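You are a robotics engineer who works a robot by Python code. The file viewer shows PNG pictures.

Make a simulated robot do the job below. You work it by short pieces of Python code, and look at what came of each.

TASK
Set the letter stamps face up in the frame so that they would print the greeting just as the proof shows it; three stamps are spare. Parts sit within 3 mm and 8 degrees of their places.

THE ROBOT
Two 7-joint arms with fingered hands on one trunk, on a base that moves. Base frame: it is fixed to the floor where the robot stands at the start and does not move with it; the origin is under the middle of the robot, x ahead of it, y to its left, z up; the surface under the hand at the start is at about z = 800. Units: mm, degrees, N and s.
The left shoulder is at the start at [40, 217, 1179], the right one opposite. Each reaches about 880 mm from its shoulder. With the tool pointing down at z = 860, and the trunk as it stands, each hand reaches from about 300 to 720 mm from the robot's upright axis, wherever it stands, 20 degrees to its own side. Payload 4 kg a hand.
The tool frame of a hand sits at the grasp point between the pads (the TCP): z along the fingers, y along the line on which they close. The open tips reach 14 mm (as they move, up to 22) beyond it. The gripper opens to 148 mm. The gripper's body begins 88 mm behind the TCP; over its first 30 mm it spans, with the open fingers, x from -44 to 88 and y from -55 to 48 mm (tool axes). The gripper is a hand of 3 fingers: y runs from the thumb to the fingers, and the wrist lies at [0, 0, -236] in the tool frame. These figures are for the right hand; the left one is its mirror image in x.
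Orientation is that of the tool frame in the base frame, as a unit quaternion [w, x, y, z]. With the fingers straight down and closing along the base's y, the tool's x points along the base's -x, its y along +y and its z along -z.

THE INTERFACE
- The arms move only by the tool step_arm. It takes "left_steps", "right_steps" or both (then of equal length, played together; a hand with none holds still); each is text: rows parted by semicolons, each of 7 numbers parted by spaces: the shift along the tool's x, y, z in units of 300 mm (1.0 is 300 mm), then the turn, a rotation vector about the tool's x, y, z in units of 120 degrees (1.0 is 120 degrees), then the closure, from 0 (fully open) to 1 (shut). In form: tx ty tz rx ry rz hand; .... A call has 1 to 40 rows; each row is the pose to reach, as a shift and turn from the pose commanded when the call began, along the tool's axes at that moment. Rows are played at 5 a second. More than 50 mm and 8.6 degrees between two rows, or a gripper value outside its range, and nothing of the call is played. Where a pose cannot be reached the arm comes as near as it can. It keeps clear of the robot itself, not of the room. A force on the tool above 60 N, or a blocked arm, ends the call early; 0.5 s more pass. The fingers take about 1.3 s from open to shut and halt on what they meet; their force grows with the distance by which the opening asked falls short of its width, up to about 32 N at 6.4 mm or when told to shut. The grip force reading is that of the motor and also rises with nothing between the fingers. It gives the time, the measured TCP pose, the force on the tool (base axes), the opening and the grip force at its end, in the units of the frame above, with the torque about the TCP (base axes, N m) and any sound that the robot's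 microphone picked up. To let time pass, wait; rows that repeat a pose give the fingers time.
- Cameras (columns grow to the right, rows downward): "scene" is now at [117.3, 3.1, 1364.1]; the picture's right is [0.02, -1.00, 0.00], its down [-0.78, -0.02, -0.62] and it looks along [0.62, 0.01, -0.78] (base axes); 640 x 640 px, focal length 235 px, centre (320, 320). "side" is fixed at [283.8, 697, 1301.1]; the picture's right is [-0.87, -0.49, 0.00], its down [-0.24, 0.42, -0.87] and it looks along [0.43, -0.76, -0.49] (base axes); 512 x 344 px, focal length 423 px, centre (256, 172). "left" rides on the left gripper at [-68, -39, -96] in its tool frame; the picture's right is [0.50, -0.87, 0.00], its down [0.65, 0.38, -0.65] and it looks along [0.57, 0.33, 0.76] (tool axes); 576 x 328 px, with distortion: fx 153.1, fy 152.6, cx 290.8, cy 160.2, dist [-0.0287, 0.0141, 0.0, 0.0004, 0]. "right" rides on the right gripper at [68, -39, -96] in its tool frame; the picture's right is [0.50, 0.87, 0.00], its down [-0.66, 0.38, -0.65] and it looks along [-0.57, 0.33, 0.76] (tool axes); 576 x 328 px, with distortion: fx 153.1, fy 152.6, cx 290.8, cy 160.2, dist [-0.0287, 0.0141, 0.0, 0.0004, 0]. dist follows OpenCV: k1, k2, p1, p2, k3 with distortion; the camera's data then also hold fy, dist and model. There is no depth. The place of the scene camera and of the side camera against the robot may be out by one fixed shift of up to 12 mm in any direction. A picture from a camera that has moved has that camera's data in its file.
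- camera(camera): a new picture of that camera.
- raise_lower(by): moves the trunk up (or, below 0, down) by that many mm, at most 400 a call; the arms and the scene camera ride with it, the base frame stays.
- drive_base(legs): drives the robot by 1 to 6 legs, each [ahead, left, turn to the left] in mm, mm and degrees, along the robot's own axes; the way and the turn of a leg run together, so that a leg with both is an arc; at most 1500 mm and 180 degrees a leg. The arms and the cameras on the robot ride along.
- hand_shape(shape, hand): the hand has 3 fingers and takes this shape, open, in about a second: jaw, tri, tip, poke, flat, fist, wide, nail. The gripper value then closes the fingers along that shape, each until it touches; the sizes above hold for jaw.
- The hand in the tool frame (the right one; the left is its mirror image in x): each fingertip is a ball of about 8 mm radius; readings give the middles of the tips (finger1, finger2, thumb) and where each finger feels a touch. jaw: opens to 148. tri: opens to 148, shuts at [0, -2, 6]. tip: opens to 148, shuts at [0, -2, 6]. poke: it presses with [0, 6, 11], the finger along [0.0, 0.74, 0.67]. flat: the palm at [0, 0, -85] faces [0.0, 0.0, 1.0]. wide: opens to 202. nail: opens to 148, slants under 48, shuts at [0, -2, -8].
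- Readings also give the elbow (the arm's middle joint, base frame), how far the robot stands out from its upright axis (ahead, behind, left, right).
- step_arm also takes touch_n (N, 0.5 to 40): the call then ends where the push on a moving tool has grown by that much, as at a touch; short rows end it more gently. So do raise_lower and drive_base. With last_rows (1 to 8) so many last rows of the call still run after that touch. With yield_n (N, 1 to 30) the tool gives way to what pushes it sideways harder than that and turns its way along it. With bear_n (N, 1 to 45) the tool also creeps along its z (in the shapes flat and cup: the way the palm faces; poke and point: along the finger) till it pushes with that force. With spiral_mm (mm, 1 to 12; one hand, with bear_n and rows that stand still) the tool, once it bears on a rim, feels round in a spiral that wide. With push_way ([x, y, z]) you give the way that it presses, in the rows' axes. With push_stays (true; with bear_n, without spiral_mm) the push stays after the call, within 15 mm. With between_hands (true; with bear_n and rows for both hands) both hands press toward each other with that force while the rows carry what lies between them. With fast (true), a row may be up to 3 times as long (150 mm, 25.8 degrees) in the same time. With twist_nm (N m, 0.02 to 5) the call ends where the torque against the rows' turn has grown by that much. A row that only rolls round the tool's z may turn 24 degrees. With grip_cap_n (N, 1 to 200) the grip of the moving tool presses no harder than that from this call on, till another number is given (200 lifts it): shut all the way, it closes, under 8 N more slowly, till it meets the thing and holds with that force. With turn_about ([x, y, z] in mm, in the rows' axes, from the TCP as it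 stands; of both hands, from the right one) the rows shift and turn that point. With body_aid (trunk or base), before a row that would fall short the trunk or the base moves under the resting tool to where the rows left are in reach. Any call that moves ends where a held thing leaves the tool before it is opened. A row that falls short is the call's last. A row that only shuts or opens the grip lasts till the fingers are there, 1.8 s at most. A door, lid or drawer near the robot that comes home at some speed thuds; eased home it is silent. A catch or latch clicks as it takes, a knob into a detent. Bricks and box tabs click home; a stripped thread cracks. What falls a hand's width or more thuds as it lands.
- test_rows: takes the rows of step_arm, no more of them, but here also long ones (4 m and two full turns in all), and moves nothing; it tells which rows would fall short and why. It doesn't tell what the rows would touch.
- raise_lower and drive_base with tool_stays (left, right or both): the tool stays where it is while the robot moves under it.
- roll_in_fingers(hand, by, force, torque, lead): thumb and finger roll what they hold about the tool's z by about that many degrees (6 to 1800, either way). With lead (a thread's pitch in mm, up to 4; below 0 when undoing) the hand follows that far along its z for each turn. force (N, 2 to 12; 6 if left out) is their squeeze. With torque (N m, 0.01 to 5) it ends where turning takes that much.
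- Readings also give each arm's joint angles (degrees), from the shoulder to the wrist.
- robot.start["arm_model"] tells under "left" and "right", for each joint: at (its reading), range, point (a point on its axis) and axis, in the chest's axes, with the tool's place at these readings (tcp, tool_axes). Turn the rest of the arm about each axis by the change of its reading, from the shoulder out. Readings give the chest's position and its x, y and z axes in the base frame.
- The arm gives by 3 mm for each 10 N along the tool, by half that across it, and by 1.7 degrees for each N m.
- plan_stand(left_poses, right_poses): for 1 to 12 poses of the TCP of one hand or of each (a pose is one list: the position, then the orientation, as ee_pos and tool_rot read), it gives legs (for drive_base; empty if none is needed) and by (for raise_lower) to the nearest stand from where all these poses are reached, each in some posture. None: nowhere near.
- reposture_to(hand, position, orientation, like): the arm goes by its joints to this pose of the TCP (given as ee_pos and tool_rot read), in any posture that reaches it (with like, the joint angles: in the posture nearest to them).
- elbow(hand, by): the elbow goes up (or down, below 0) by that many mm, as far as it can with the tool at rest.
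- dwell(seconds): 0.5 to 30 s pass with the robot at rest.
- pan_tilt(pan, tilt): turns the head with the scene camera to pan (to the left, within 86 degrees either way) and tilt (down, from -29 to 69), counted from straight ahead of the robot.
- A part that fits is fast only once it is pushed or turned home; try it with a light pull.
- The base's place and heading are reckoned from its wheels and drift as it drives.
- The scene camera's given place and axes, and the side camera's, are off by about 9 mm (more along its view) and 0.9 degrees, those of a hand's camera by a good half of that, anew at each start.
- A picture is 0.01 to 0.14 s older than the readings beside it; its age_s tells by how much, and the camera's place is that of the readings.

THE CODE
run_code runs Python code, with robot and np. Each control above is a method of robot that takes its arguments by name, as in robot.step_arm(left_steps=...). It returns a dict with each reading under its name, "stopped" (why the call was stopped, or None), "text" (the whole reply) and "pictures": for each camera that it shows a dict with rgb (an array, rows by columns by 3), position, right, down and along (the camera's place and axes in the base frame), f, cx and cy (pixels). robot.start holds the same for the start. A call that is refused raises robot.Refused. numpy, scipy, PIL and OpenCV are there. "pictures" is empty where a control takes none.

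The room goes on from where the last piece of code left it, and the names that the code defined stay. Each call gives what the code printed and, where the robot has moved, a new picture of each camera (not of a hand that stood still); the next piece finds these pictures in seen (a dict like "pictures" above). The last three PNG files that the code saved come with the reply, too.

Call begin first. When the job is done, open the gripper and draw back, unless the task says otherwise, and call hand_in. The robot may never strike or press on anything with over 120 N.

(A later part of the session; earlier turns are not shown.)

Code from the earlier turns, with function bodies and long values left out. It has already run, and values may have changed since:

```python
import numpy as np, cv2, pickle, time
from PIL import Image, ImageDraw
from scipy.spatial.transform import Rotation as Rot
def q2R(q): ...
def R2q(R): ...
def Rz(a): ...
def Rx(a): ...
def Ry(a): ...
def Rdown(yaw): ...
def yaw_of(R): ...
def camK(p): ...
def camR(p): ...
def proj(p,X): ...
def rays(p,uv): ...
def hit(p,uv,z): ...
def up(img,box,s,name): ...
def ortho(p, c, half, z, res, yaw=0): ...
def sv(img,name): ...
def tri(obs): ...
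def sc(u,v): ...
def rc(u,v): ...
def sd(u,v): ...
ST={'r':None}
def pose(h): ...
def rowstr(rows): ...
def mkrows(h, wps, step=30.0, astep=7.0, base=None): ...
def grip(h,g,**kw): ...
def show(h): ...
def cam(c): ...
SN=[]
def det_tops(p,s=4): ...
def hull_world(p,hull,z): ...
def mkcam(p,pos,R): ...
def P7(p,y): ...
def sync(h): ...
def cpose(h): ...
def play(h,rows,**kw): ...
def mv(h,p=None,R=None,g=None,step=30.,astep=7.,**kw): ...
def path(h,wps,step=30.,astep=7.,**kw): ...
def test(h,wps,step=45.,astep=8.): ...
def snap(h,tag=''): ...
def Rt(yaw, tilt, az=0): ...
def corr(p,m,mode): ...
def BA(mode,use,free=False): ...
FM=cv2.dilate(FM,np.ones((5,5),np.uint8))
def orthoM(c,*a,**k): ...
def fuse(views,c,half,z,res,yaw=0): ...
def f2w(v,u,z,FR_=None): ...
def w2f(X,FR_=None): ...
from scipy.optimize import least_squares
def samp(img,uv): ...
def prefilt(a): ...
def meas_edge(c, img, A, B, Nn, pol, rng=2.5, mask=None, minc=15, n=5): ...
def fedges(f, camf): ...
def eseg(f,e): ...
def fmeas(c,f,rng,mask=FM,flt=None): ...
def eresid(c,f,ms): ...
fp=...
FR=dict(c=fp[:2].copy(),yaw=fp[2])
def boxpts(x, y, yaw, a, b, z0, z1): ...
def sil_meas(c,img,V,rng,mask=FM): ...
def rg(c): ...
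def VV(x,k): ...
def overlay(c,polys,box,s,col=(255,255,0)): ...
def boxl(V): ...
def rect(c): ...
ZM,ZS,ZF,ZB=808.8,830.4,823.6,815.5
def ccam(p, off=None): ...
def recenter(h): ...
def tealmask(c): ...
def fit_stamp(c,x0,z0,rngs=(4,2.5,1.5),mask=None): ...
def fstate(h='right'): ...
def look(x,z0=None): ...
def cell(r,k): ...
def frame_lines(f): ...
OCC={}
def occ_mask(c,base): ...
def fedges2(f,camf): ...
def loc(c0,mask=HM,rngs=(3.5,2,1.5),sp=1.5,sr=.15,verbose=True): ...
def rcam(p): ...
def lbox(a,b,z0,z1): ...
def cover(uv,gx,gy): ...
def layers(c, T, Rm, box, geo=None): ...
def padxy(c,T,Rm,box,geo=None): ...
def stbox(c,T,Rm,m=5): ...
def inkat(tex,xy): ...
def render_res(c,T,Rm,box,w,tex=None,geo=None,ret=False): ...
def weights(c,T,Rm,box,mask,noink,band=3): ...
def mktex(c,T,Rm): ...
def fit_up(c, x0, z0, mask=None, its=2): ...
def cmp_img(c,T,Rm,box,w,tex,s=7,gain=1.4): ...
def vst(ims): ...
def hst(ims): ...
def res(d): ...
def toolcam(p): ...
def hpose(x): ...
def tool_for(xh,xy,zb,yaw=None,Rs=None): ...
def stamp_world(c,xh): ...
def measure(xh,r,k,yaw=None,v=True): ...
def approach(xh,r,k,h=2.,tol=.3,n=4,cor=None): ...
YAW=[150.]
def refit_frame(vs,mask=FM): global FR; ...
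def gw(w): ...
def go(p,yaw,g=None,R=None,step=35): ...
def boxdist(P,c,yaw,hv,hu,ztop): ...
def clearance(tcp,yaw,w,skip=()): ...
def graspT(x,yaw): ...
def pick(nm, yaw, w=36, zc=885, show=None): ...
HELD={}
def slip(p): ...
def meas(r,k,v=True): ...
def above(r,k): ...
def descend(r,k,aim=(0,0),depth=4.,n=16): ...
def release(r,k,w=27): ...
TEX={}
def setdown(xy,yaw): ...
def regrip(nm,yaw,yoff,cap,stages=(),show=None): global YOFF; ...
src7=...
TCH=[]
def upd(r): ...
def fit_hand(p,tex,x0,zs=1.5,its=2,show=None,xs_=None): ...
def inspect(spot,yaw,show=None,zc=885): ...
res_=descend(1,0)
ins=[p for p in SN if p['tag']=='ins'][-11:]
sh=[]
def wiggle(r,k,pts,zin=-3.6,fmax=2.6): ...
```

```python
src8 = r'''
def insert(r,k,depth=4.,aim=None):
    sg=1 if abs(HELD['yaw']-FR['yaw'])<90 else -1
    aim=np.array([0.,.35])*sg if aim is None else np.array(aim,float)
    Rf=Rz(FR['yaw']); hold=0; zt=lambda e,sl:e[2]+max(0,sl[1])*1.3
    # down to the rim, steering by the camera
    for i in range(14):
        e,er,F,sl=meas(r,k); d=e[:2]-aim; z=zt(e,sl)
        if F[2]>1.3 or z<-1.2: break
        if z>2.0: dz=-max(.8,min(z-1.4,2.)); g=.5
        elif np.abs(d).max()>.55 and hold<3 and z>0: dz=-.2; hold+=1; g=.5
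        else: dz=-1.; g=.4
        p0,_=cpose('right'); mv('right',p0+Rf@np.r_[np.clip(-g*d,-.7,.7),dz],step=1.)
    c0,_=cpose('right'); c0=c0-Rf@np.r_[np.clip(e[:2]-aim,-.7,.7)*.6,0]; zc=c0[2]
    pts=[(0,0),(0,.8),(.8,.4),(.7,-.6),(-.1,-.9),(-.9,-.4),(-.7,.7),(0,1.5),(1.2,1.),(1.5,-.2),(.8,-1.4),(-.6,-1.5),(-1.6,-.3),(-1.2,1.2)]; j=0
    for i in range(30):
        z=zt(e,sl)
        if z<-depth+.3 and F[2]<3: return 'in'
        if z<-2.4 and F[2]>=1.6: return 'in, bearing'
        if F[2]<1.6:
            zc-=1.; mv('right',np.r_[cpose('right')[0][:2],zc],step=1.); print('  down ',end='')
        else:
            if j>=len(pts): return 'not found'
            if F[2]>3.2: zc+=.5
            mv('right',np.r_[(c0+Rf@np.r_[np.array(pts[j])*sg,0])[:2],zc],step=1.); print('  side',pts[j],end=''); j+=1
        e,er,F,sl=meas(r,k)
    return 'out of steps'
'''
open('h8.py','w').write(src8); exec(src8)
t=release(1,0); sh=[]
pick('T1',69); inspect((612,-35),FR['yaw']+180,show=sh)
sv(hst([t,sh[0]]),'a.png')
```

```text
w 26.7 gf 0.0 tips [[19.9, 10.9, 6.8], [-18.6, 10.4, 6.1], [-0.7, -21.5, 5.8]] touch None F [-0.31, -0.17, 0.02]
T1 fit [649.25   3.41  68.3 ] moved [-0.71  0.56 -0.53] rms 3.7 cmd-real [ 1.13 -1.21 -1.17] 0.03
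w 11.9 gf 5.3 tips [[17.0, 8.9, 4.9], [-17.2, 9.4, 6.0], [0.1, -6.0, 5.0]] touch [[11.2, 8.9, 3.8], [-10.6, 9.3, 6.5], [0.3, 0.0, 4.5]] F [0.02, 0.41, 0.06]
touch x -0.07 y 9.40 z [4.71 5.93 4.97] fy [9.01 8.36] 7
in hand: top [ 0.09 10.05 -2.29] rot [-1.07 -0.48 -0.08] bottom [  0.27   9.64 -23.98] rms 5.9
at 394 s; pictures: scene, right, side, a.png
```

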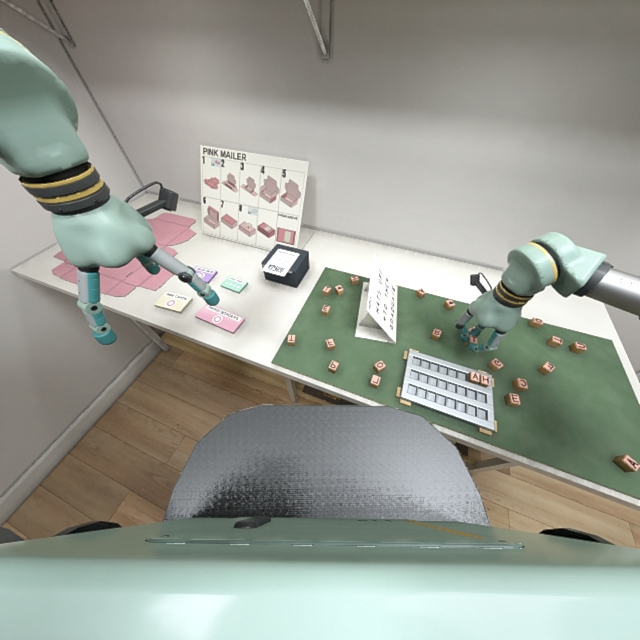

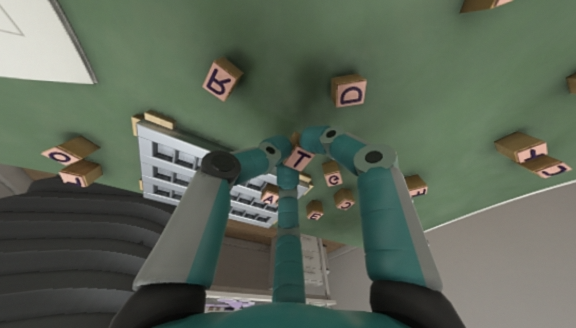

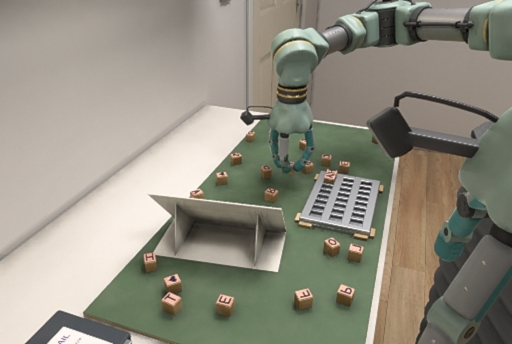

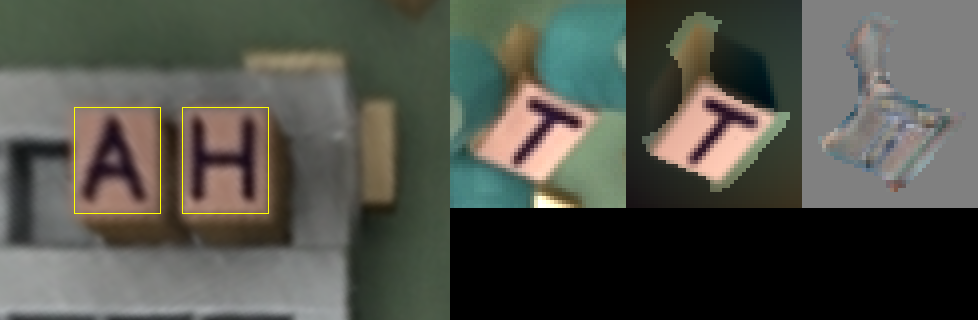

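```python
src9 = r'''
def above(r,k):
    P_,R=tool_for(HELD['xh'],cell(r,k),ZF,yaw=HELD['yaw']); p0,_=cpose('right')
    path('right',[(np.r_[p0[:2],P_[2]+28],None,None,10),(P_+[0,0,28],R,None,20)]); mv('right',P_+[0,0,7],R,step=6)
    e,er,F,sl=meas(r,k)
    R=Rot.from_rotvec(np.radians(-er)).as_matrix()@R
    mv('right',P_+[0,0,7]-Rz(FR['yaw'])@(e-[0,0,4.5])*[.6,.6,1],R,step=2)
'''
open('h9.py','w').write(src9); exec(src9)
above(1,2); res_=insert(1,2); print(res_); fstate()
c=HELD['c']; im=Image.fromarray(overlay(c,frame_lines(fp),(130,40,450,260),3)); d=ImageDraw.Draw(im)
for m in c['ms']:
    u=(m[1]-[130,40])*3; d.ellipse([u[0]-3,u[1]-3,u[0]+3,u[1]+3],outline=(255,0,0))
im.save('a.png')
```

```text
n 36 e [-1.96  1.81  6.21] rot [ 0.1  -0.39 -0.37] F [-0.13 -0.41 -0.42] slip [-0.18  0.2 ]
  n 34 e [-0.   -1.    4.64] rot [-0.2   0.2   0.34] F [-0.    0.16  0.06] slip [-0.09  0.09]
  n 35 e [-0.24 -0.2   2.25] rot [-0.23  0.09  0.33] F [ 0.11 -0.14 -0.37] slip [-0.07  0.09]
  n 33 e [ 0.33 -0.68  1.77] rot [-0.17  0.34  0.38] F [ 0.21 -0.24  0.33] slip [-0.07  0.1 ]
  n 32 e [ 1.17 -0.47  0.33] rot [-0.25  0.23  0.48] F [-0.19 -0.02  0.32] slip [-0.14  0.15]
  n 36 e [0.87 0.1  0.15] rot [-0.15  0.16  0.44] F [-0.2  -0.47  0.09] slip [-0.12  0.12]
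  n 36 e [-0.04 -0.44 -0.26] rot [-0.15  0.18  0.47] F [-0.12  0.02  0.42] slip [-0.31  0.28]
  n 35 e [-0.16 -0.47 -1.21] rot [-0.22  0.15  0.45] F [-0.49  0.18  0.9 ] slip [-0.54  0.53]
  n 36 e [-0.42 -0.63 -1.67] rot [-0.17  0.09  0.42] F [-0.82  0.54  2.39] slip [-0.65  0.84]
  side (0, 0)  n 36 e [-0.38 -0.62 -1.67] rot [-0.16  0.1   0.42] F [-1.04  0.01  2.33] slip [-0.63  0.84]
  side (0, 0.8)  n 37 e [-0.43 -0.66 -1.75] rot [-0.15  0.16  0.4 ] F [-0.76  0.45  2.17] slip [-0.63  0.84]
  side (0.8, 0.4)  n 36 e [-0.64 -0.01 -2.01] rot [-0.15  0.17  0.46] F [-0.13 -0.34  0.49] slip [-0.53  0.73]
  down   n 35 e [-0.63 -0.03 -2.22] rot [-0.17  0.16  0.48] F [-0.02 -0.36 -0.24] slip [-0.08  0.31]
  down   n 35 e [-1.    0.09 -3.71] rot [-0.18  0.14  0.45] F [-0.08  0.32 -0.42] slip [0.01 0.22]
  down   n 35 e [-0.96  0.06 -3.68] rot [-0.18  0.14  0.46] F [-0.07 -0.79 -0.02] slip [0.   0.22]
  down   n 35 e [-1.02 -0.16 -5.07] rot [-0.18  0.13  0.43] F [ 0.2  -0.05  0.19] slip [0.   0.23]
in
w 12.7 gf 4.8 tips [[17.6, 8.9, 4.7], [-16.4, 8.5, 5.0], [0.1, -6.0, 5.0]] touch [[11.0, 8.7, 5.2], [-11.3, 7.5, 4.9], [0.4, 0.4, 4.9]] F [0.21, -0.02, 0.19]
at 415 s; pictures: scene, right, side, a.png
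```

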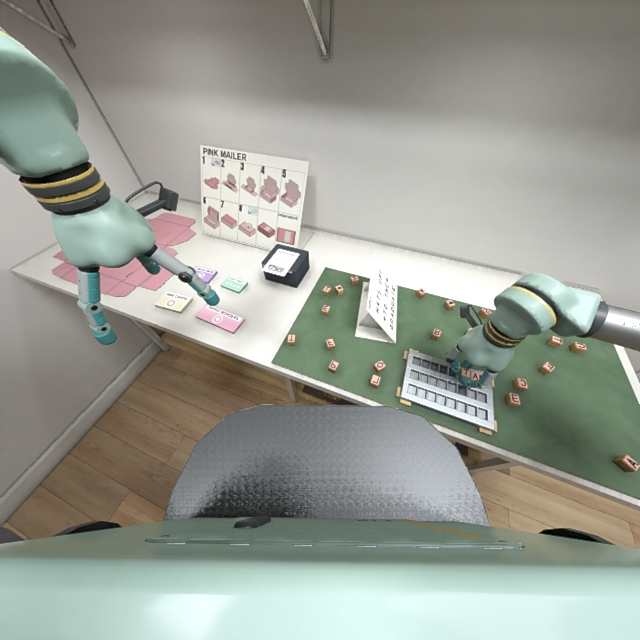

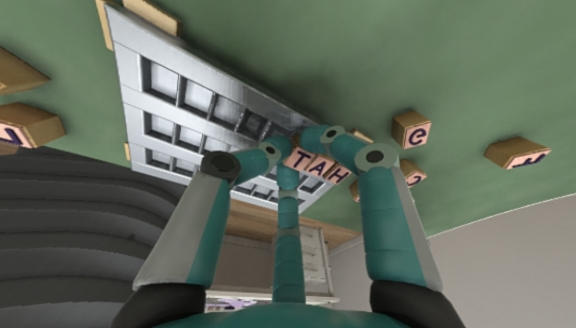

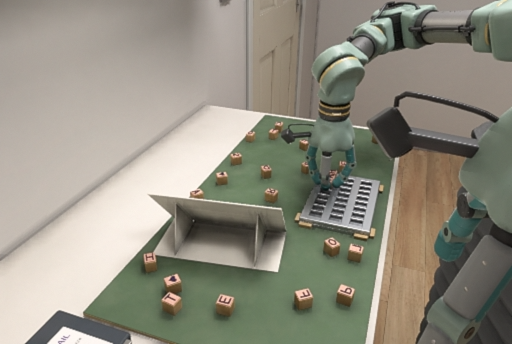

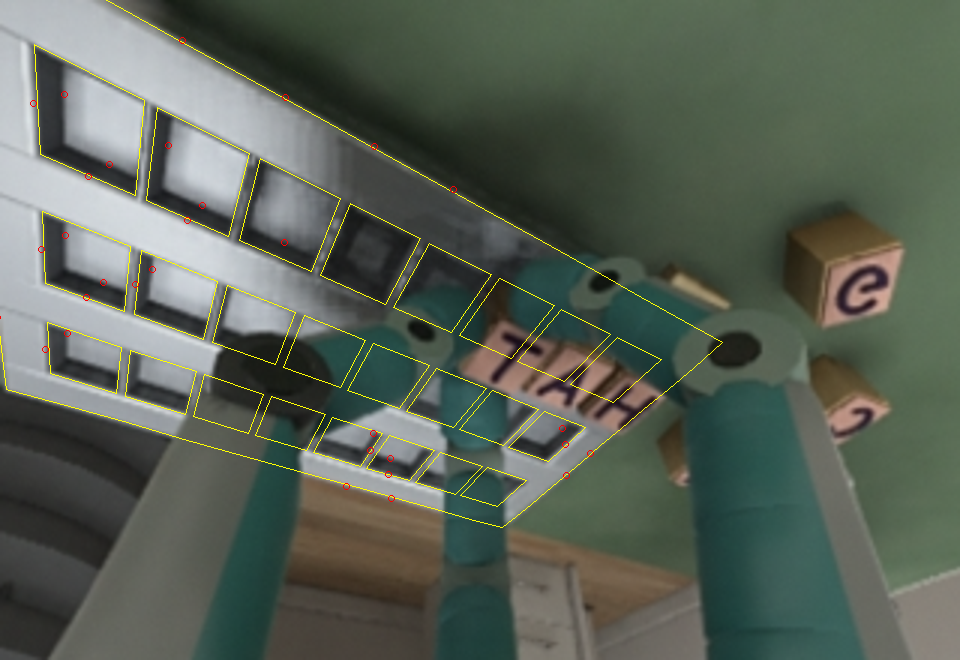

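```python
t=release(1,2); sh=[]
SPOT189=(620,-22)
pick('S',234); inspect(SPOT189,FR['yaw']+180,show=sh)
tx=HELD['tex']; z=lambda a:np.dstack([cv2.resize(a,None,fx=2,fy=2)]*3)
sv(hst([t,sh[0],z(255-255*tx),z(128+255*(tx-tx[::-1,::-1]))]),'a.png')
```

```text
w 29.0 gf 0.1 tips [[19.3, 10.7, 4.8], [-19.9, 10.5, 4.7], [-0.4, -20.6, 6.1]] touch None F [0.14, -0.15, 0.05]
S fit [765.1  -67.4  233.51] moved [ 0.42  1.31 -0.27] rms 3.5 cmd-real [ 0.84 -2.33  1.53] -0.09
w 14.9 gf 5.4 tips [[16.7, 8.1, 5.1], [-18.0, 9.4, 5.4], [0.3, -9.6, 4.8]] touch [[10.3, 7.7, 5.6], [-12.9, 9.3, 5.7], [0.3, -3.4, 5.3]] F [0.07, -0.12, -0.07]
touch x 1.01 y 6.26 z [5.01 6.14 6.07] fy [ 7.94 10.07] 7
in hand: top [ 0.9   6.16 -3.4 ] rot [-3.08 -0.04  0.48] bottom [  0.91   4.99 -25.07] rms 6.6
at 437 s; pictures: scene, right, side, a.png
```

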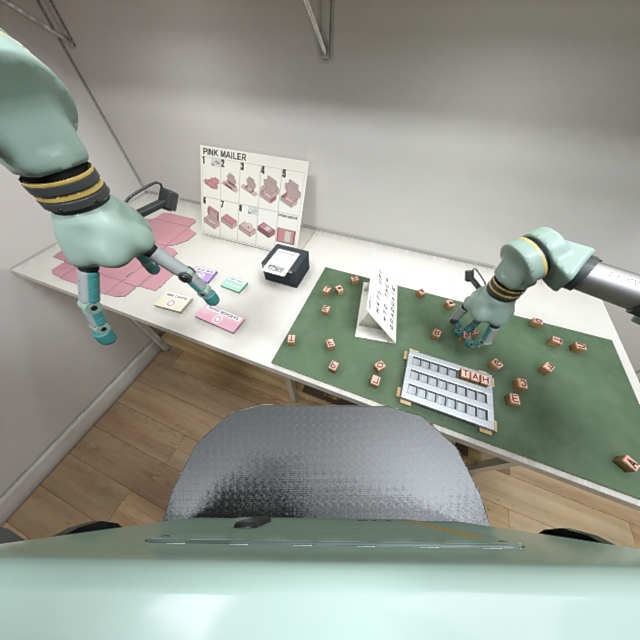

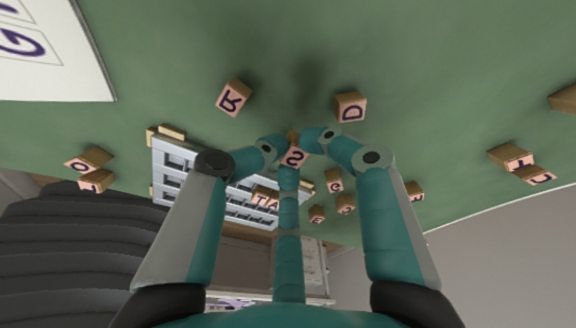

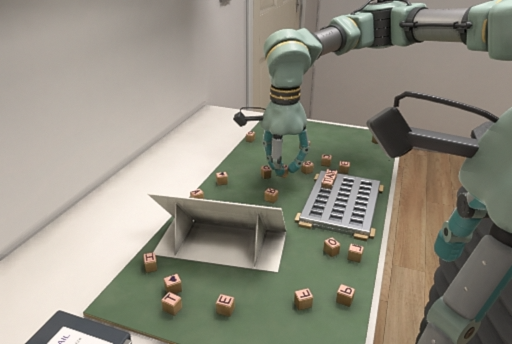

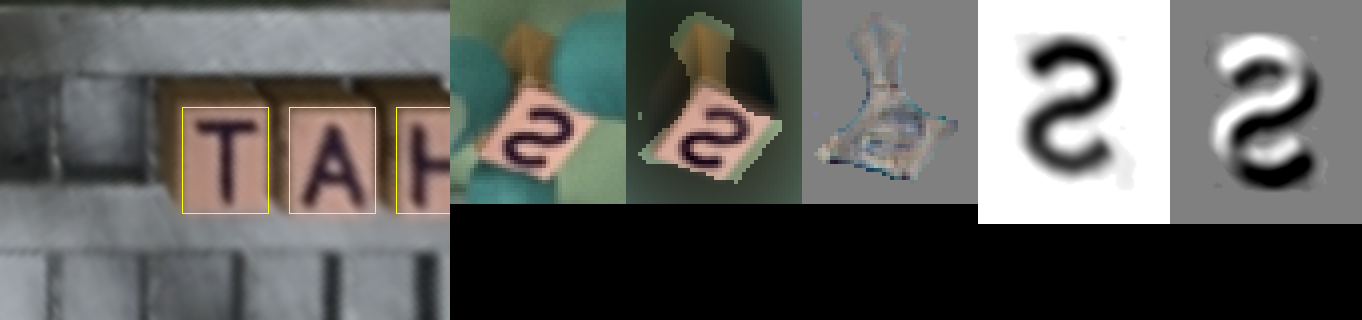

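```python
src10 = r'''
VERB=[False]; MLOG=[]
def meas(r,k,v=None):
    upd(robot.dwell(seconds=0.6)); p=snap('right','ins'); c=loc(rcam(p),verbose=False); T,Rs=stamp_world(c,HELD['xh'])
    e=w2f(T)-[r*fp[7],(k-3.5)*fp[6],ZF]; er=np.degrees(Rot.from_matrix(Rs@Rz(HELD['yaw']).T).as_rotvec())
    F=Rz(FR['yaw']).T@np.array(ST['r']['right_mean force']); sl=slip(p); HELD['c']=c
    MLOG.append((HELD['nm'],c['n'],e,er,F,sl))
    print(' e %.1f %.1f %.1f F %.1f %.1f %.1f s %.1f %.1f'%(*e,*F,*sl)+(' n%d'%c['n'] if c['n']<15 else ''))
    if np.abs(F).max()>9: 
        mv('right',cpose('right')[0]+[0,0,4]); raise RuntimeError('force')
    return e,er,F,sl
def put(r,k,depth=4.,aim=None):
    if aim is None: aim=(0,.35) if abs(HELD['yaw']-FR['yaw'])<90 else (-.45,-.1)
    above(r,k); res=insert(r,k,depth,aim); print(HELD['nm'],res); fstate()
    if not res.startswith('in'): raise RuntimeError(res)
    return release(r,k)
'''
open('h10.py','w').write(src10); exec(src10)
t=put(1,3); sh=[]
pick('O2',95); inspect(SPOT189,FR['yaw']+180,show=sh)
sv(hst([t,sh[0]]),'a.png')
```

```text
e 0.8 1.7 6.4 F 0.1 -0.2 0.0 s 0.0 -0.0
 e -0.3 -0.0 3.8 F -0.2 -0.1 -0.0 s 0.1 -0.0
 e -0.2 -0.2 2.4 F -0.1 -0.5 0.2 s 0.1 -0.0
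 e -0.6 0.6 2.1 F 0.2 0.1 -0.2 s 0.1 -0.0
 e -1.4 0.0 0.7 F -0.1 -0.2 0.2 s 0.0 -0.2
 e -0.3 0.2 0.4 F -0.1 0.1 -0.1 s 0.0 -0.2
 e 0.1 -0.9 0.1 F 0.2 -0.1 -0.0 s -0.1 -0.1
 e -1.2 -0.4 -1.2 F 0.1 -0.0 0.3 s -0.3 -0.0
 e 0.2 -0.2 -2.2 F -1.2 0.0 0.2 s -0.4 0.0
  down  e 0.4 0.6 -2.8 F -1.6 -0.1 0.1 s -0.3 -0.1
  down  e 0.2 0.4 -3.9 F -1.2 0.4 0.4 s -0.1 -0.0
S in
w 14.1 gf 3.2 tips [[16.7, 8.1, 5.1], [-17.5, 9.7, 5.7], [-0.1, -9.1, 6.4]] touch [[9.8, 7.7, 4.6], [-11.8, 10.0, 6.0], [0.2, -2.1, 6.0]] F [-1.22, 0.24, 0.45]
w 28.9 gf 0.0 tips [[19.2, 11.6, 6.1], [-19.0, 11.1, 6.6], [0.4, -21.4, 5.3]] touch None F [-0.19, -0.11, 0.36]
O2 fit [ 800.39 -198.04   94.07] moved [ 1.52 -3.11 -0.57] rms 4.0 cmd-real [-1.43 -2.17 -0.02] -0.13
w 11.8 gf 5.3 tips [[16.1, 9.8, 5.3], [-17.7, 9.3, 4.7], [0.2, -6.3, 5.1]] touch [[10.0, 7.3, 6.4], [-11.6, 8.9, 4.8], [0.2, -0.1, 5.5]] F [-0.05, -0.13, -0.23]
touch x 0.80 y 8.53 z [5.41 5.19 5.54] fy [8.29 8.34] 7
in hand: top [ 0.76  8.59 -4.13] rot [-1.41 -2.64 -2.43] bottom [  1.75   8.03 -25.8 ] rms 7.2
at 478 s; pictures: scene, side, a.png
```

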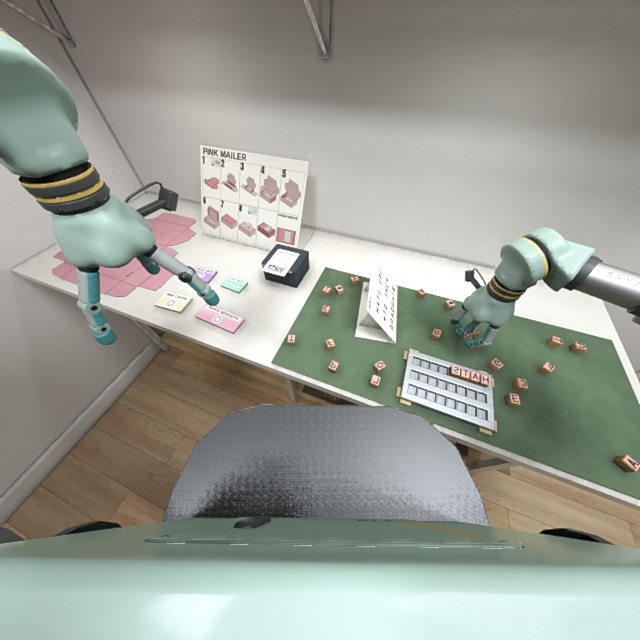

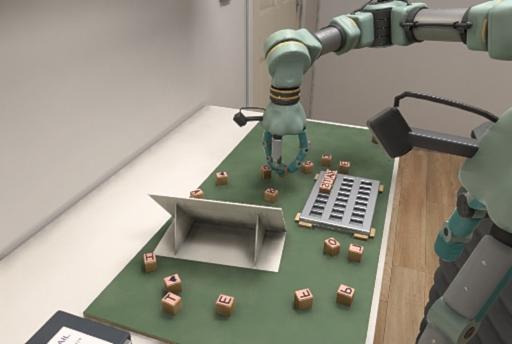

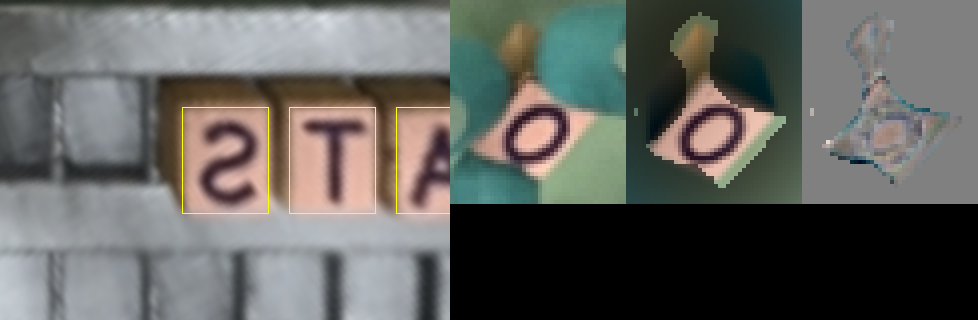

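```python
AIM=(-.7,-.05)
t=put(1,5,aim=AIM); sh=[]
pick('F1',155); inspect(SPOT189,FR['yaw']+180,show=sh)
sv(hst([t,sh[0]]),'a.png')
```

```text
e -0.4 0.1 5.1 F -0.1 -0.2 0.1 s 0.1 -0.0
 e 0.3 -0.4 5.2 F 0.3 -0.0 0.1 s 0.1 -0.0
 e 0.1 0.3 3.2 F -0.2 0.2 -0.2 s 0.1 -0.0
 e -0.4 -0.1 1.9 F 0.4 -0.6 0.4 s 0.1 -0.0
 e -0.3 0.1 2.0 F 0.3 0.1 -0.0 s 0.1 -0.0
 e -0.5 0.0 0.4 F 0.1 0.5 0.1 s 0.1 -0.0
 e -0.7 0.1 -0.8 F -0.3 0.1 0.1 s 0.0 0.2
 e -0.3 -0.7 -1.9 F -0.9 0.4 0.6 s 0.2 0.1
  down  e -0.2 -0.3 -2.0 F -1.2 0.2 0.3 s 0.4 -0.3
  down  e -0.2 -0.0 -3.4 F -1.0 0.3 0.2 s 0.3 -0.3
  down  e -0.4 0.2 -4.6 F -1.0 0.0 0.3 s 0.4 -0.3
O2 in
w 10.0 gf 3.3 tips [[16.2, 7.7, 6.2], [-18.7, 8.4, 6.3], [-0.3, -6.9, 5.6]] touch [[9.9, 7.5, 6.1], [-11.4, 9.1, 5.9], [0.0, 0.2, 6.3]] F [-0.96, -0.12, 0.28]
w 26.6 gf 0.2 tips [[18.4, 11.7, 6.2], [-18.8, 10.6, 6.6], [-0.5, -21.8, 5.5]] touch None F [-0.43, 0.06, -0.09]
F1 fit [ 652.96 -223.7   154.96] moved [ 2.82 -0.74  0.  ] rms 3.4 cmd-real [-0.39 -0.   -0.4 ] -0.14
w 13.7 gf 4.8 tips [[17.4, 9.2, 4.9], [-16.7, 9.1, 4.8], [-0.4, -6.6, 3.9]] touch [[10.6, 8.6, 5.0], [-11.5, 9.1, 5.2], [0.4, 0.0, 4.5]] F [0.28, -0.13, 0.19]
touch x -0.01 y 10.19 z [5.09 4.97 4.96] fy [9.07 9.03] 7
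in hand: top [-0.19  9.8  -3.15] rot [-1.74  0.6   0.22] bottom [ -0.42   9.14 -24.84] rms 5.8
at 517 s; pictures: scene, side, a.png
```

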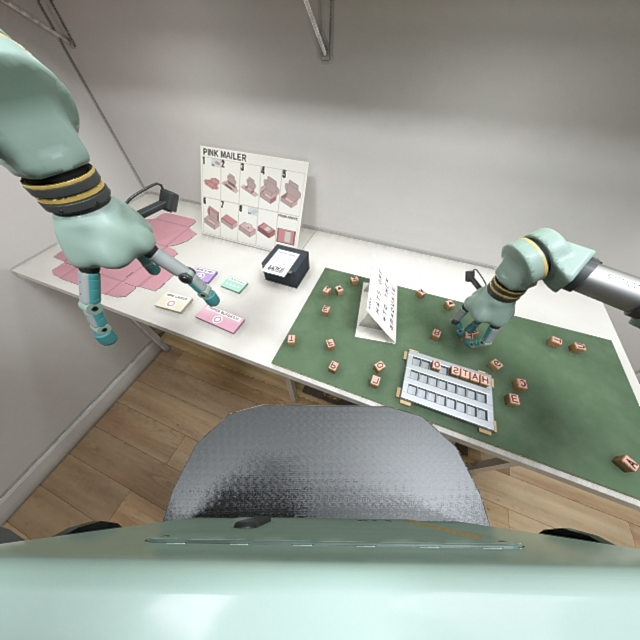

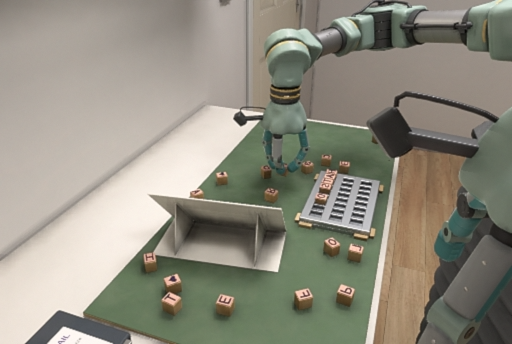

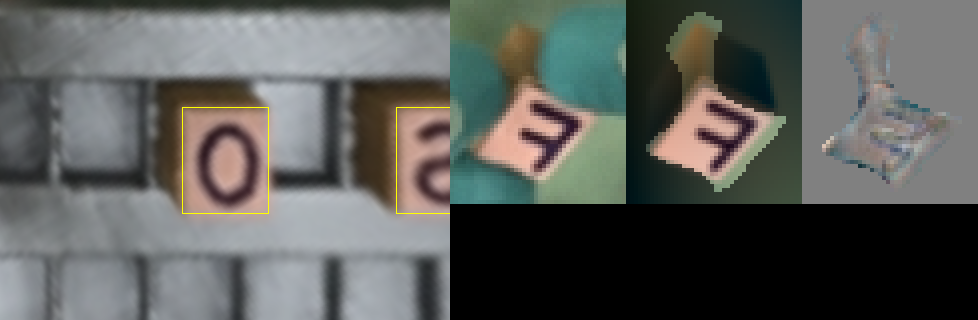

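```python
AIM=(-.8,-.0)
t=put(1,6,aim=AIM); sh=[]
pick('h1',45); inspect(SPOT189,FR['yaw']+180,show=sh)
sv(hst([t,sh[0]]),'a.png')
```

```text
e 0.8 1.2 7.4 F -0.1 0.3 -0.3 s -0.2 -0.0
 e -0.3 0.3 4.1 F 0.3 -0.2 -0.0 s -0.2 -0.0
 e -0.1 0.0 1.9 F -0.2 -0.3 -0.3 s -0.2 -0.2
 e -1.2 -0.3 1.6 F -0.2 0.3 0.0 s -0.1 -0.2
 e 0.2 -0.9 0.4 F -0.2 0.0 -0.2 s -0.3 0.1
 e -0.1 0.3 0.2 F 0.1 -0.0 0.0 s -0.3 0.2
 e -0.9 0.3 0.6 F -0.2 0.1 0.1 s -0.4 0.1
 e -0.5 0.5 -0.2 F 0.8 0.4 1.2 s -0.2 0.0
 e -0.3 0.7 -0.7 F 1.2 -0.4 2.8 s 0.0 0.3
  side (0, 0) e -0.7 0.6 -0.8 F 1.6 -0.0 3.2 s 0.3 0.3
  side (0, 0.8) e -0.6 0.1 -1.1 F 1.8 1.0 2.4 s 0.3 0.1
  side (0.8, 0.4) e -0.7 0.0 -1.2 F 1.8 0.9 2.9 s 0.2 0.1
  side (0.7, -0.6) e -0.8 0.2 -0.9 F 2.9 0.6 2.7 s 0.2 0.1
  side (-0.1, -0.9) e -0.7 0.2 -1.2 F 2.2 0.2 2.6 s 0.3 0.2
  side (-0.9, -0.4) e -0.2 -0.5 -2.4 F 0.7 0.3 0.2 s 0.2 0.4
  down  e -0.0 -0.5 -3.4 F 0.5 0.1 0.2 s 0.2 0.4
  down  e -0.2 0.3 -4.7 F 0.6 0.2 0.3 s 0.2 0.5
F1 in
w 12.2 gf 3.0 tips [[17.0, 8.7, 4.6], [-16.9, 9.1, 5.2], [-0.1, -5.6, 5.0]] touch [[10.8, 8.9, 6.1], [-11.2, 9.0, 5.2], [0.0, 1.9, 5.0]] F [0.61, 0.29, 0.35]
w 26.7 gf 0.1 tips [[18.7, 10.8, 5.4], [-19.1, 10.8, 6.7], [-0.8, -21.4, 6.1]] touch None F [0.7, -0.37, 0.3]
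h1 fit [743.8   27.44  45.15] moved [-0.39 -0.97 -0.05] rms 3.7 cmd-real [-1.1  -2.55  0.85] -0.04
w 13.2 gf 5.5 tips [[15.2, 7.3, 5.1], [-18.1, 7.8, 5.4], [0.1, -6.1, 4.2]] touch [[9.4, 8.4, 5.2], [-11.2, 9.3, 4.9], [0.1, 1.0, 5.2]] F [0.12, 0.08, -0.03]
touch x 1.01 y 10.30 z [5.04 4.86 5.14] fy [8.04 9.16] 7
in hand: top [ 1.06 10.19 -3.89] rot [-1.65  1.14  0.16] bottom [  0.63   9.57 -25.58] rms 5.8
at 571 s; pictures: scene, side, a.png
```

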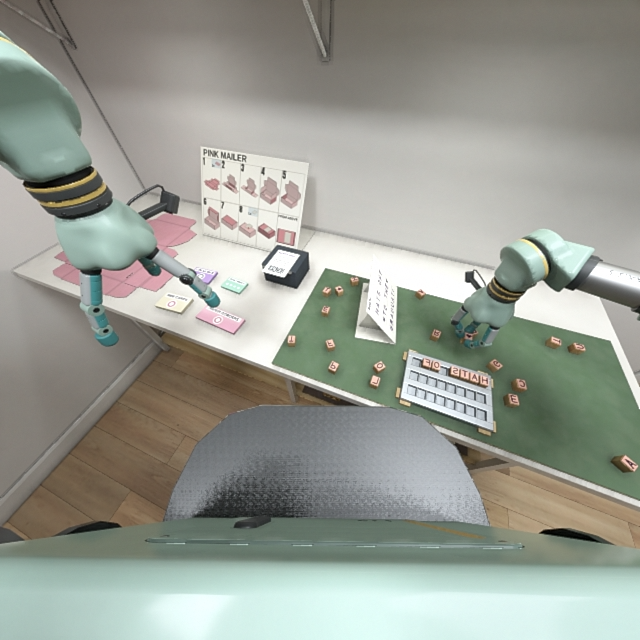

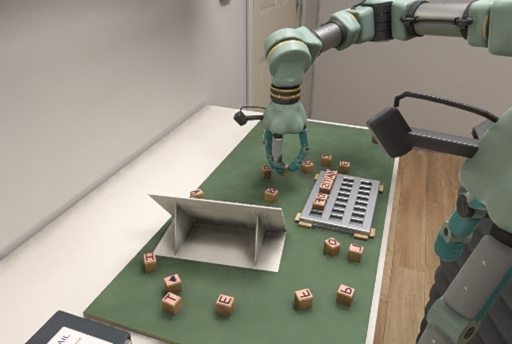

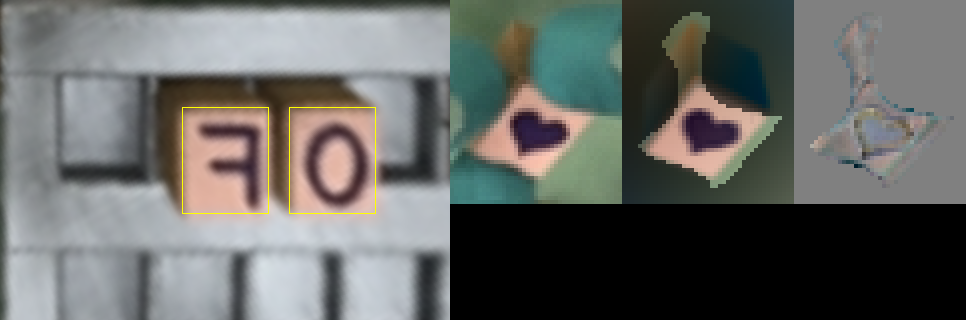

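```python
AIM=(-.5,-.1)
above(0,0); res_=insert(0,0,3.6,AIM); print(res_); fstate()
sv(overlay(HELD['c'],[],(245,95,345,180),6)*1.4,'a.png')
```

```text
e 0.1 2.0 4.5 F 0.3 0.4 -0.2 s 0.2 -0.1
 e 0.7 0.8 5.3 F 0.3 -0.1 -0.3 s 0.2 -0.1
 e -1.0 -0.6 2.0 F 0.2 0.5 0.2 s 0.4 -0.3
 e 0.4 -0.4 3.0 F -0.1 0.4 -0.1 s 0.2 -0.0
 e 0.1 -1.0 0.3 F -0.3 -0.0 0.1 s 0.3 -0.1
 e -0.0 -0.3 0.1 F -0.1 0.1 -0.1 s 0.4 -0.3
 e -1.1 -0.4 -0.4 F 0.0 0.3 -0.4 s 0.4 -0.4
 e -1.4 0.1 -1.5 F -0.1 0.1 -0.2 s 0.4 -0.4
  down  e -0.4 -0.0 -2.4 F -0.1 -0.6 1.0 s 0.4 -0.1
  down  e -0.4 0.6 -3.8 F 0.2 -0.8 0.1 s 0.4 0.0
in
w 13.6 gf 5.5 tips [[15.6, 8.7, 5.2], [-19.0, 10.1, 6.3], [-0.4, -5.7, 3.2]] touch [[10.4, 9.2, 5.3], [-12.3, 10.1, 5.6], [0.7, 1.0, 4.8]] F [0.29, -0.76, 0.07]
at 590 s; pictures: scene, right, side, a.png
```

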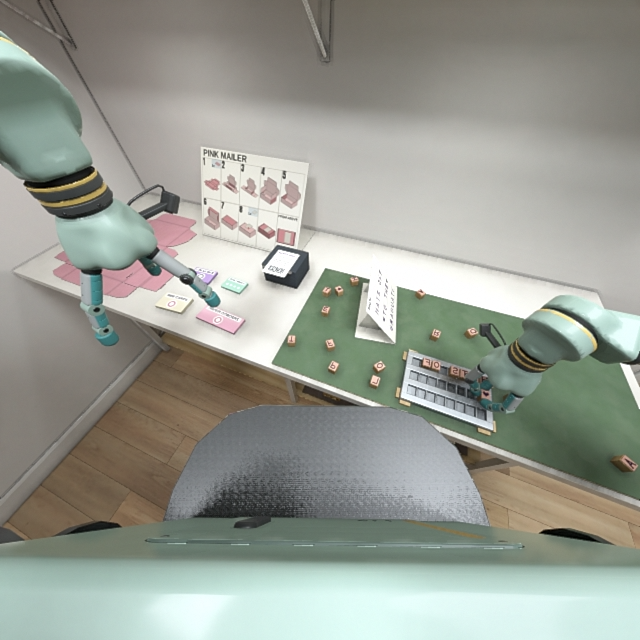

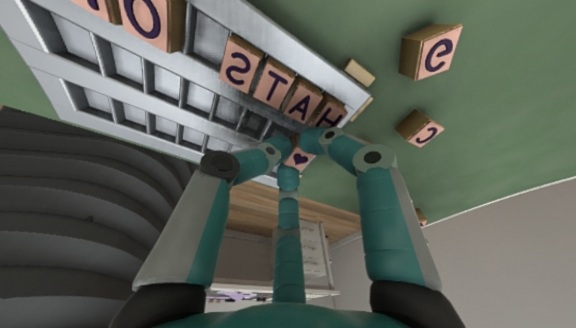

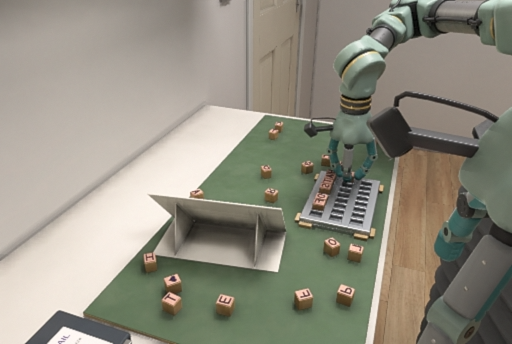

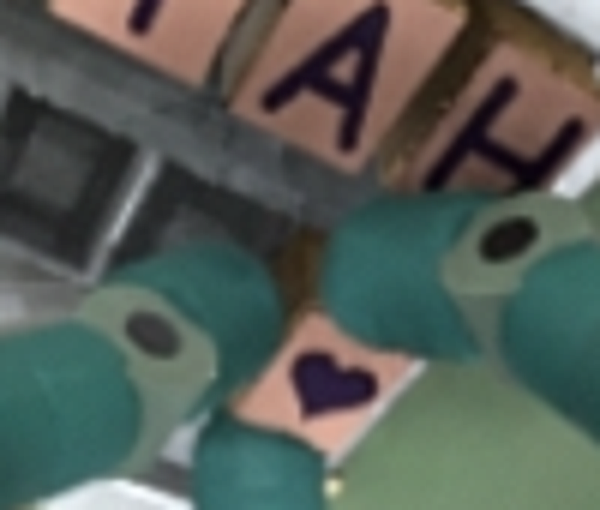

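```python
t=release(0,0); sh=[]
pick('T2',89); inspect(SPOT189,FR['yaw']+180,show=sh)
sv(hst([t,sh[0]]),'a.png')
```

```text
w 30.1 gf 0.1 tips [[21.9, 13.1, 6.8], [-18.6, 11.6, 6.4], [0.1, -21.0, 6.2]] touch [[30.1, 15.0, 8.7], None, None] F [-6.3, 0.58, 5.19]
T2 fit [ 752.86 -241.61   89.02] moved [ 0.41 -2.36  0.41] rms 6.8 cmd-real [-1.29 -1.48 -0.57] -0.26
w 11.9 gf 4.6 tips [[18.0, 9.1, 4.8], [-16.5, 7.5, 5.0], [-0.1, -5.2, 5.5]] touch [[12.3, 8.9, 5.1], [-9.2, 8.9, 4.8], [-0.9, 0.3, 5.4]] F [-0.02, -0.06, -0.23]
touch x -0.86 y 10.50 z [5.69 5.13 4.83] fy [9.3  8.79] 7
in hand: top [-0.66  9.55 -1.64] rot [-3.36  1.45  0.34] bottom [ -1.2    8.28 -23.3 ] rms 7.7
at 616 s; pictures: scene, right, side, a.png
```

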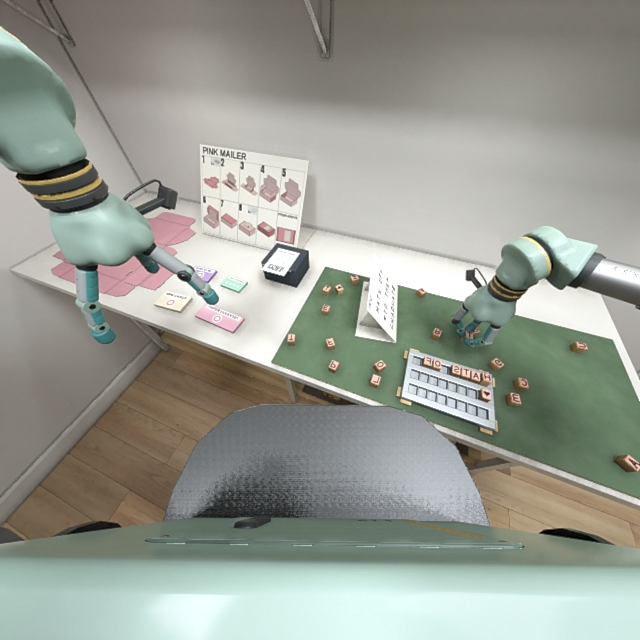

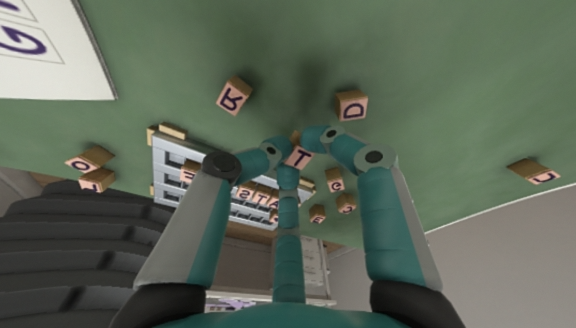

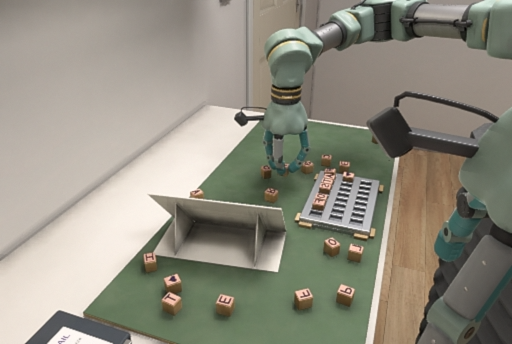

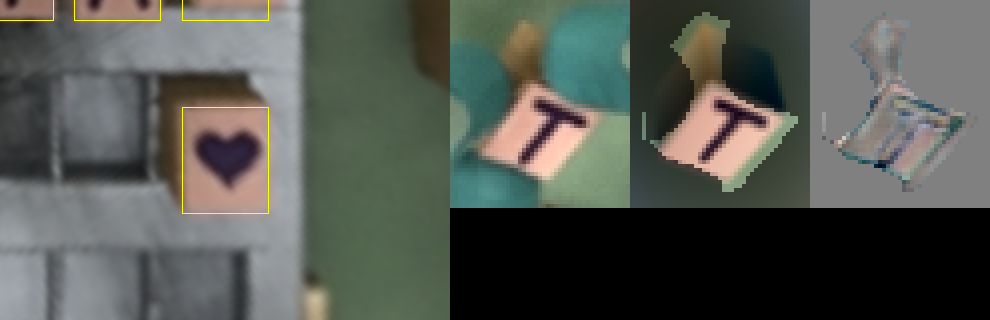

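```python
src11 = r'''
def zt(e,sl): return e[2]+max(0,sl[1])*1.3
def shallow(r,k,zmax=-3.0):
    for i in range(4):
        e,er,F,sl=MLOG[-1][2:]
        if zt(e,sl)>zmax: break
        Rf=Rz(FR['yaw']); mv('right',cpose('right')[0]+Rf@np.r_[np.clip(F[:2]*.3,-.4,.4),.8],step=1.); print('  up   ',end=''); meas(r,k)
    e,er,F,sl=MLOG[-1][2:]
    while zt(e,sl)>-1.6:
        mv('right',cpose('right')[0]-[0,0,.7],step=1.); print('  down ',end=''); e,er,F,sl=meas(r,k)
        if F[2]>2.5: raise RuntimeError('on the rim again')
def release(r,k,w=27,full=False):
    grip('right',gw(w)); upd(robot.dwell(seconds=0.5)); fstate(); snap('right','rel'); p0,_=cpose('right')
    mv('right',p0+[0,0,12],step=3); mv('right',p0+[0,0,40],None,0.,step=8); upd(robot.dwell(seconds=0.5))
    OCC[(r,k)]=HELD['nm']; TEX[(r,k)]=(HELD['tex'],HELD['yaw'])
    p=snap('right','chk'); c=loc(rcam(p),mask=FM,verbose=False); print('frame off',c['d'])
    return topview(c,cell(r,k)+Rz(FR['yaw'])[:2,0]*(18 if r<1 else 0),(42,50),4)
def topview(c,cen,half,res):
    t=ortho(c,cen,half,ZB+21.7,res,FR['yaw']).copy(); o=w2f(np.r_[cen,0])
    for (r2,k2) in OCC:
        cx=(half[1]-((k2-3.5)*fp[6]-o[1]))*res; cy=(half[0]-(r2*fp[7]-o[0]))*res
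        cv2.rectangle(t,(int(cx-8.5*res),int(cy-10.5*res)),(int(cx+8.5*res),int(cy+10.5*res)),(255,255,0),1)
    return t
def put(r,k,depth=3.5,aim=None,sh=True):
    if aim is None: aim=(0,.35) if abs(HELD['yaw']-FR['yaw'])<90 else AIM
    above(r,k); res=insert(r,k,depth,aim); print(HELD['nm'],res)
    if res!='in': fstate(); raise RuntimeError(res)
    if sh: shallow(r,k)
    return release(r,k)
'''
open('h11.py','w').write(src11); exec(src11)
AIM=(-.6,-.1)
t=put(0,1)
sv(t,'a.png')
```

```text
e 0.7 1.4 6.8 F -0.0 -0.1 -0.1 s 0.0 0.2
 e -0.5 0.2 3.6 F 0.2 0.1 0.0 s -0.0 -0.1
 e -0.3 -0.5 1.6 F 0.1 -0.1 -0.5 s -0.0 -0.1
 e 0.6 -0.8 1.1 F 0.3 0.1 -0.2 s -0.2 0.0
 e 0.2 -0.0 0.5 F 0.0 0.3 -0.1 s -0.2 0.0
 e -0.6 -0.1 0.3 F 0.3 0.3 0.1 s -0.1 0.0
 e -0.9 0.3 -1.3 F 1.7 -0.2 2.0 s 0.5 -0.3
  side (0, 0) e -0.8 0.1 -1.3 F 0.9 0.7 1.2 s 0.4 -0.4
  down  e -1.0 0.7 -2.3 F 0.7 -0.2 0.3 s 0.1 -0.2
  down  e -0.7 0.5 -2.8 F 0.6 0.5 1.0 s 0.1 -0.1
  down  e -0.5 0.4 -3.1 F 0.4 0.1 1.7 s 0.0 -0.0
T2 in, bearing
w 11.3 gf 5.2 tips [[18.4, 9.2, 5.2], [-16.1, 7.9, 5.5], [-0.3, -5.9, 4.7]] touch [[14.9, 10.0, 5.2], [-10.0, 8.8, 4.6], [0.0, 0.8, 6.5]] F [0.42, 0.15, 1.7]
Traceback (most recent call last):
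  File "code48", line 34, in <module>
    t=put(0,1)
RuntimeError: in, bearing
at 633 s; pictures: scene, right, side
```

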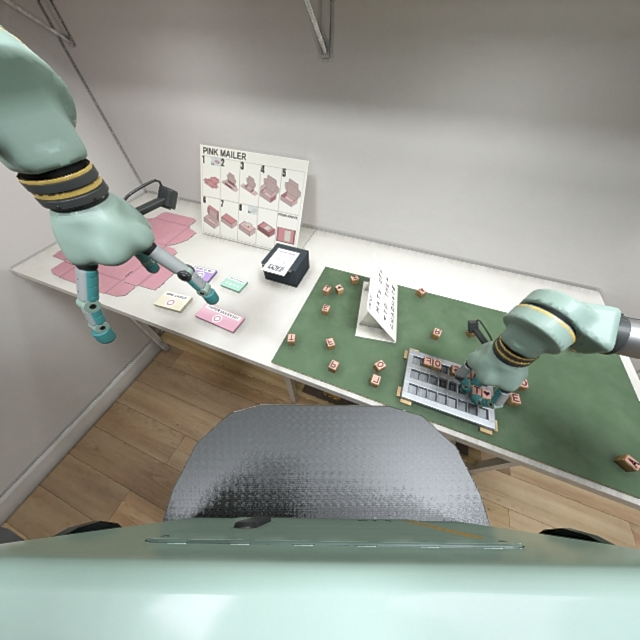

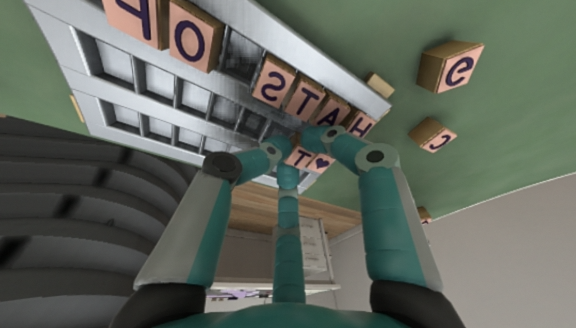

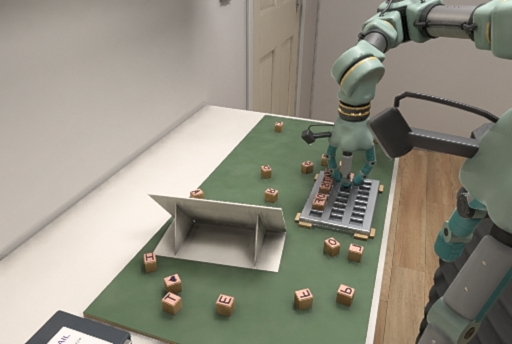

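```python
mv('right',cpose('right')[0]+[0,0,1.0],step=1.); meas(0,1)
t=release(0,1)
sv(hst([t,overlay([p for p in SN if p['tag']=='rel'][-1],[],(245,95,345,180),4)*1.4]),'a.png')
```

```text
e -0.7 0.2 -3.0 F 0.3 0.3 0.5 s 0.1 -0.2
w 31.1 gf 0.1 tips [[23.5, 14.7, 6.3], [-18.4, 11.7, 6.0], [0.2, -21.3, 5.7]] touch [[34.4, 16.1, 4.5], None, None] F [-7.9, -0.38, 6.76]
frame off [-0.74  0.26  0.01  0.05 -0.05 -0.21]
at 641 s; pictures: scene, right, side, a.png
```

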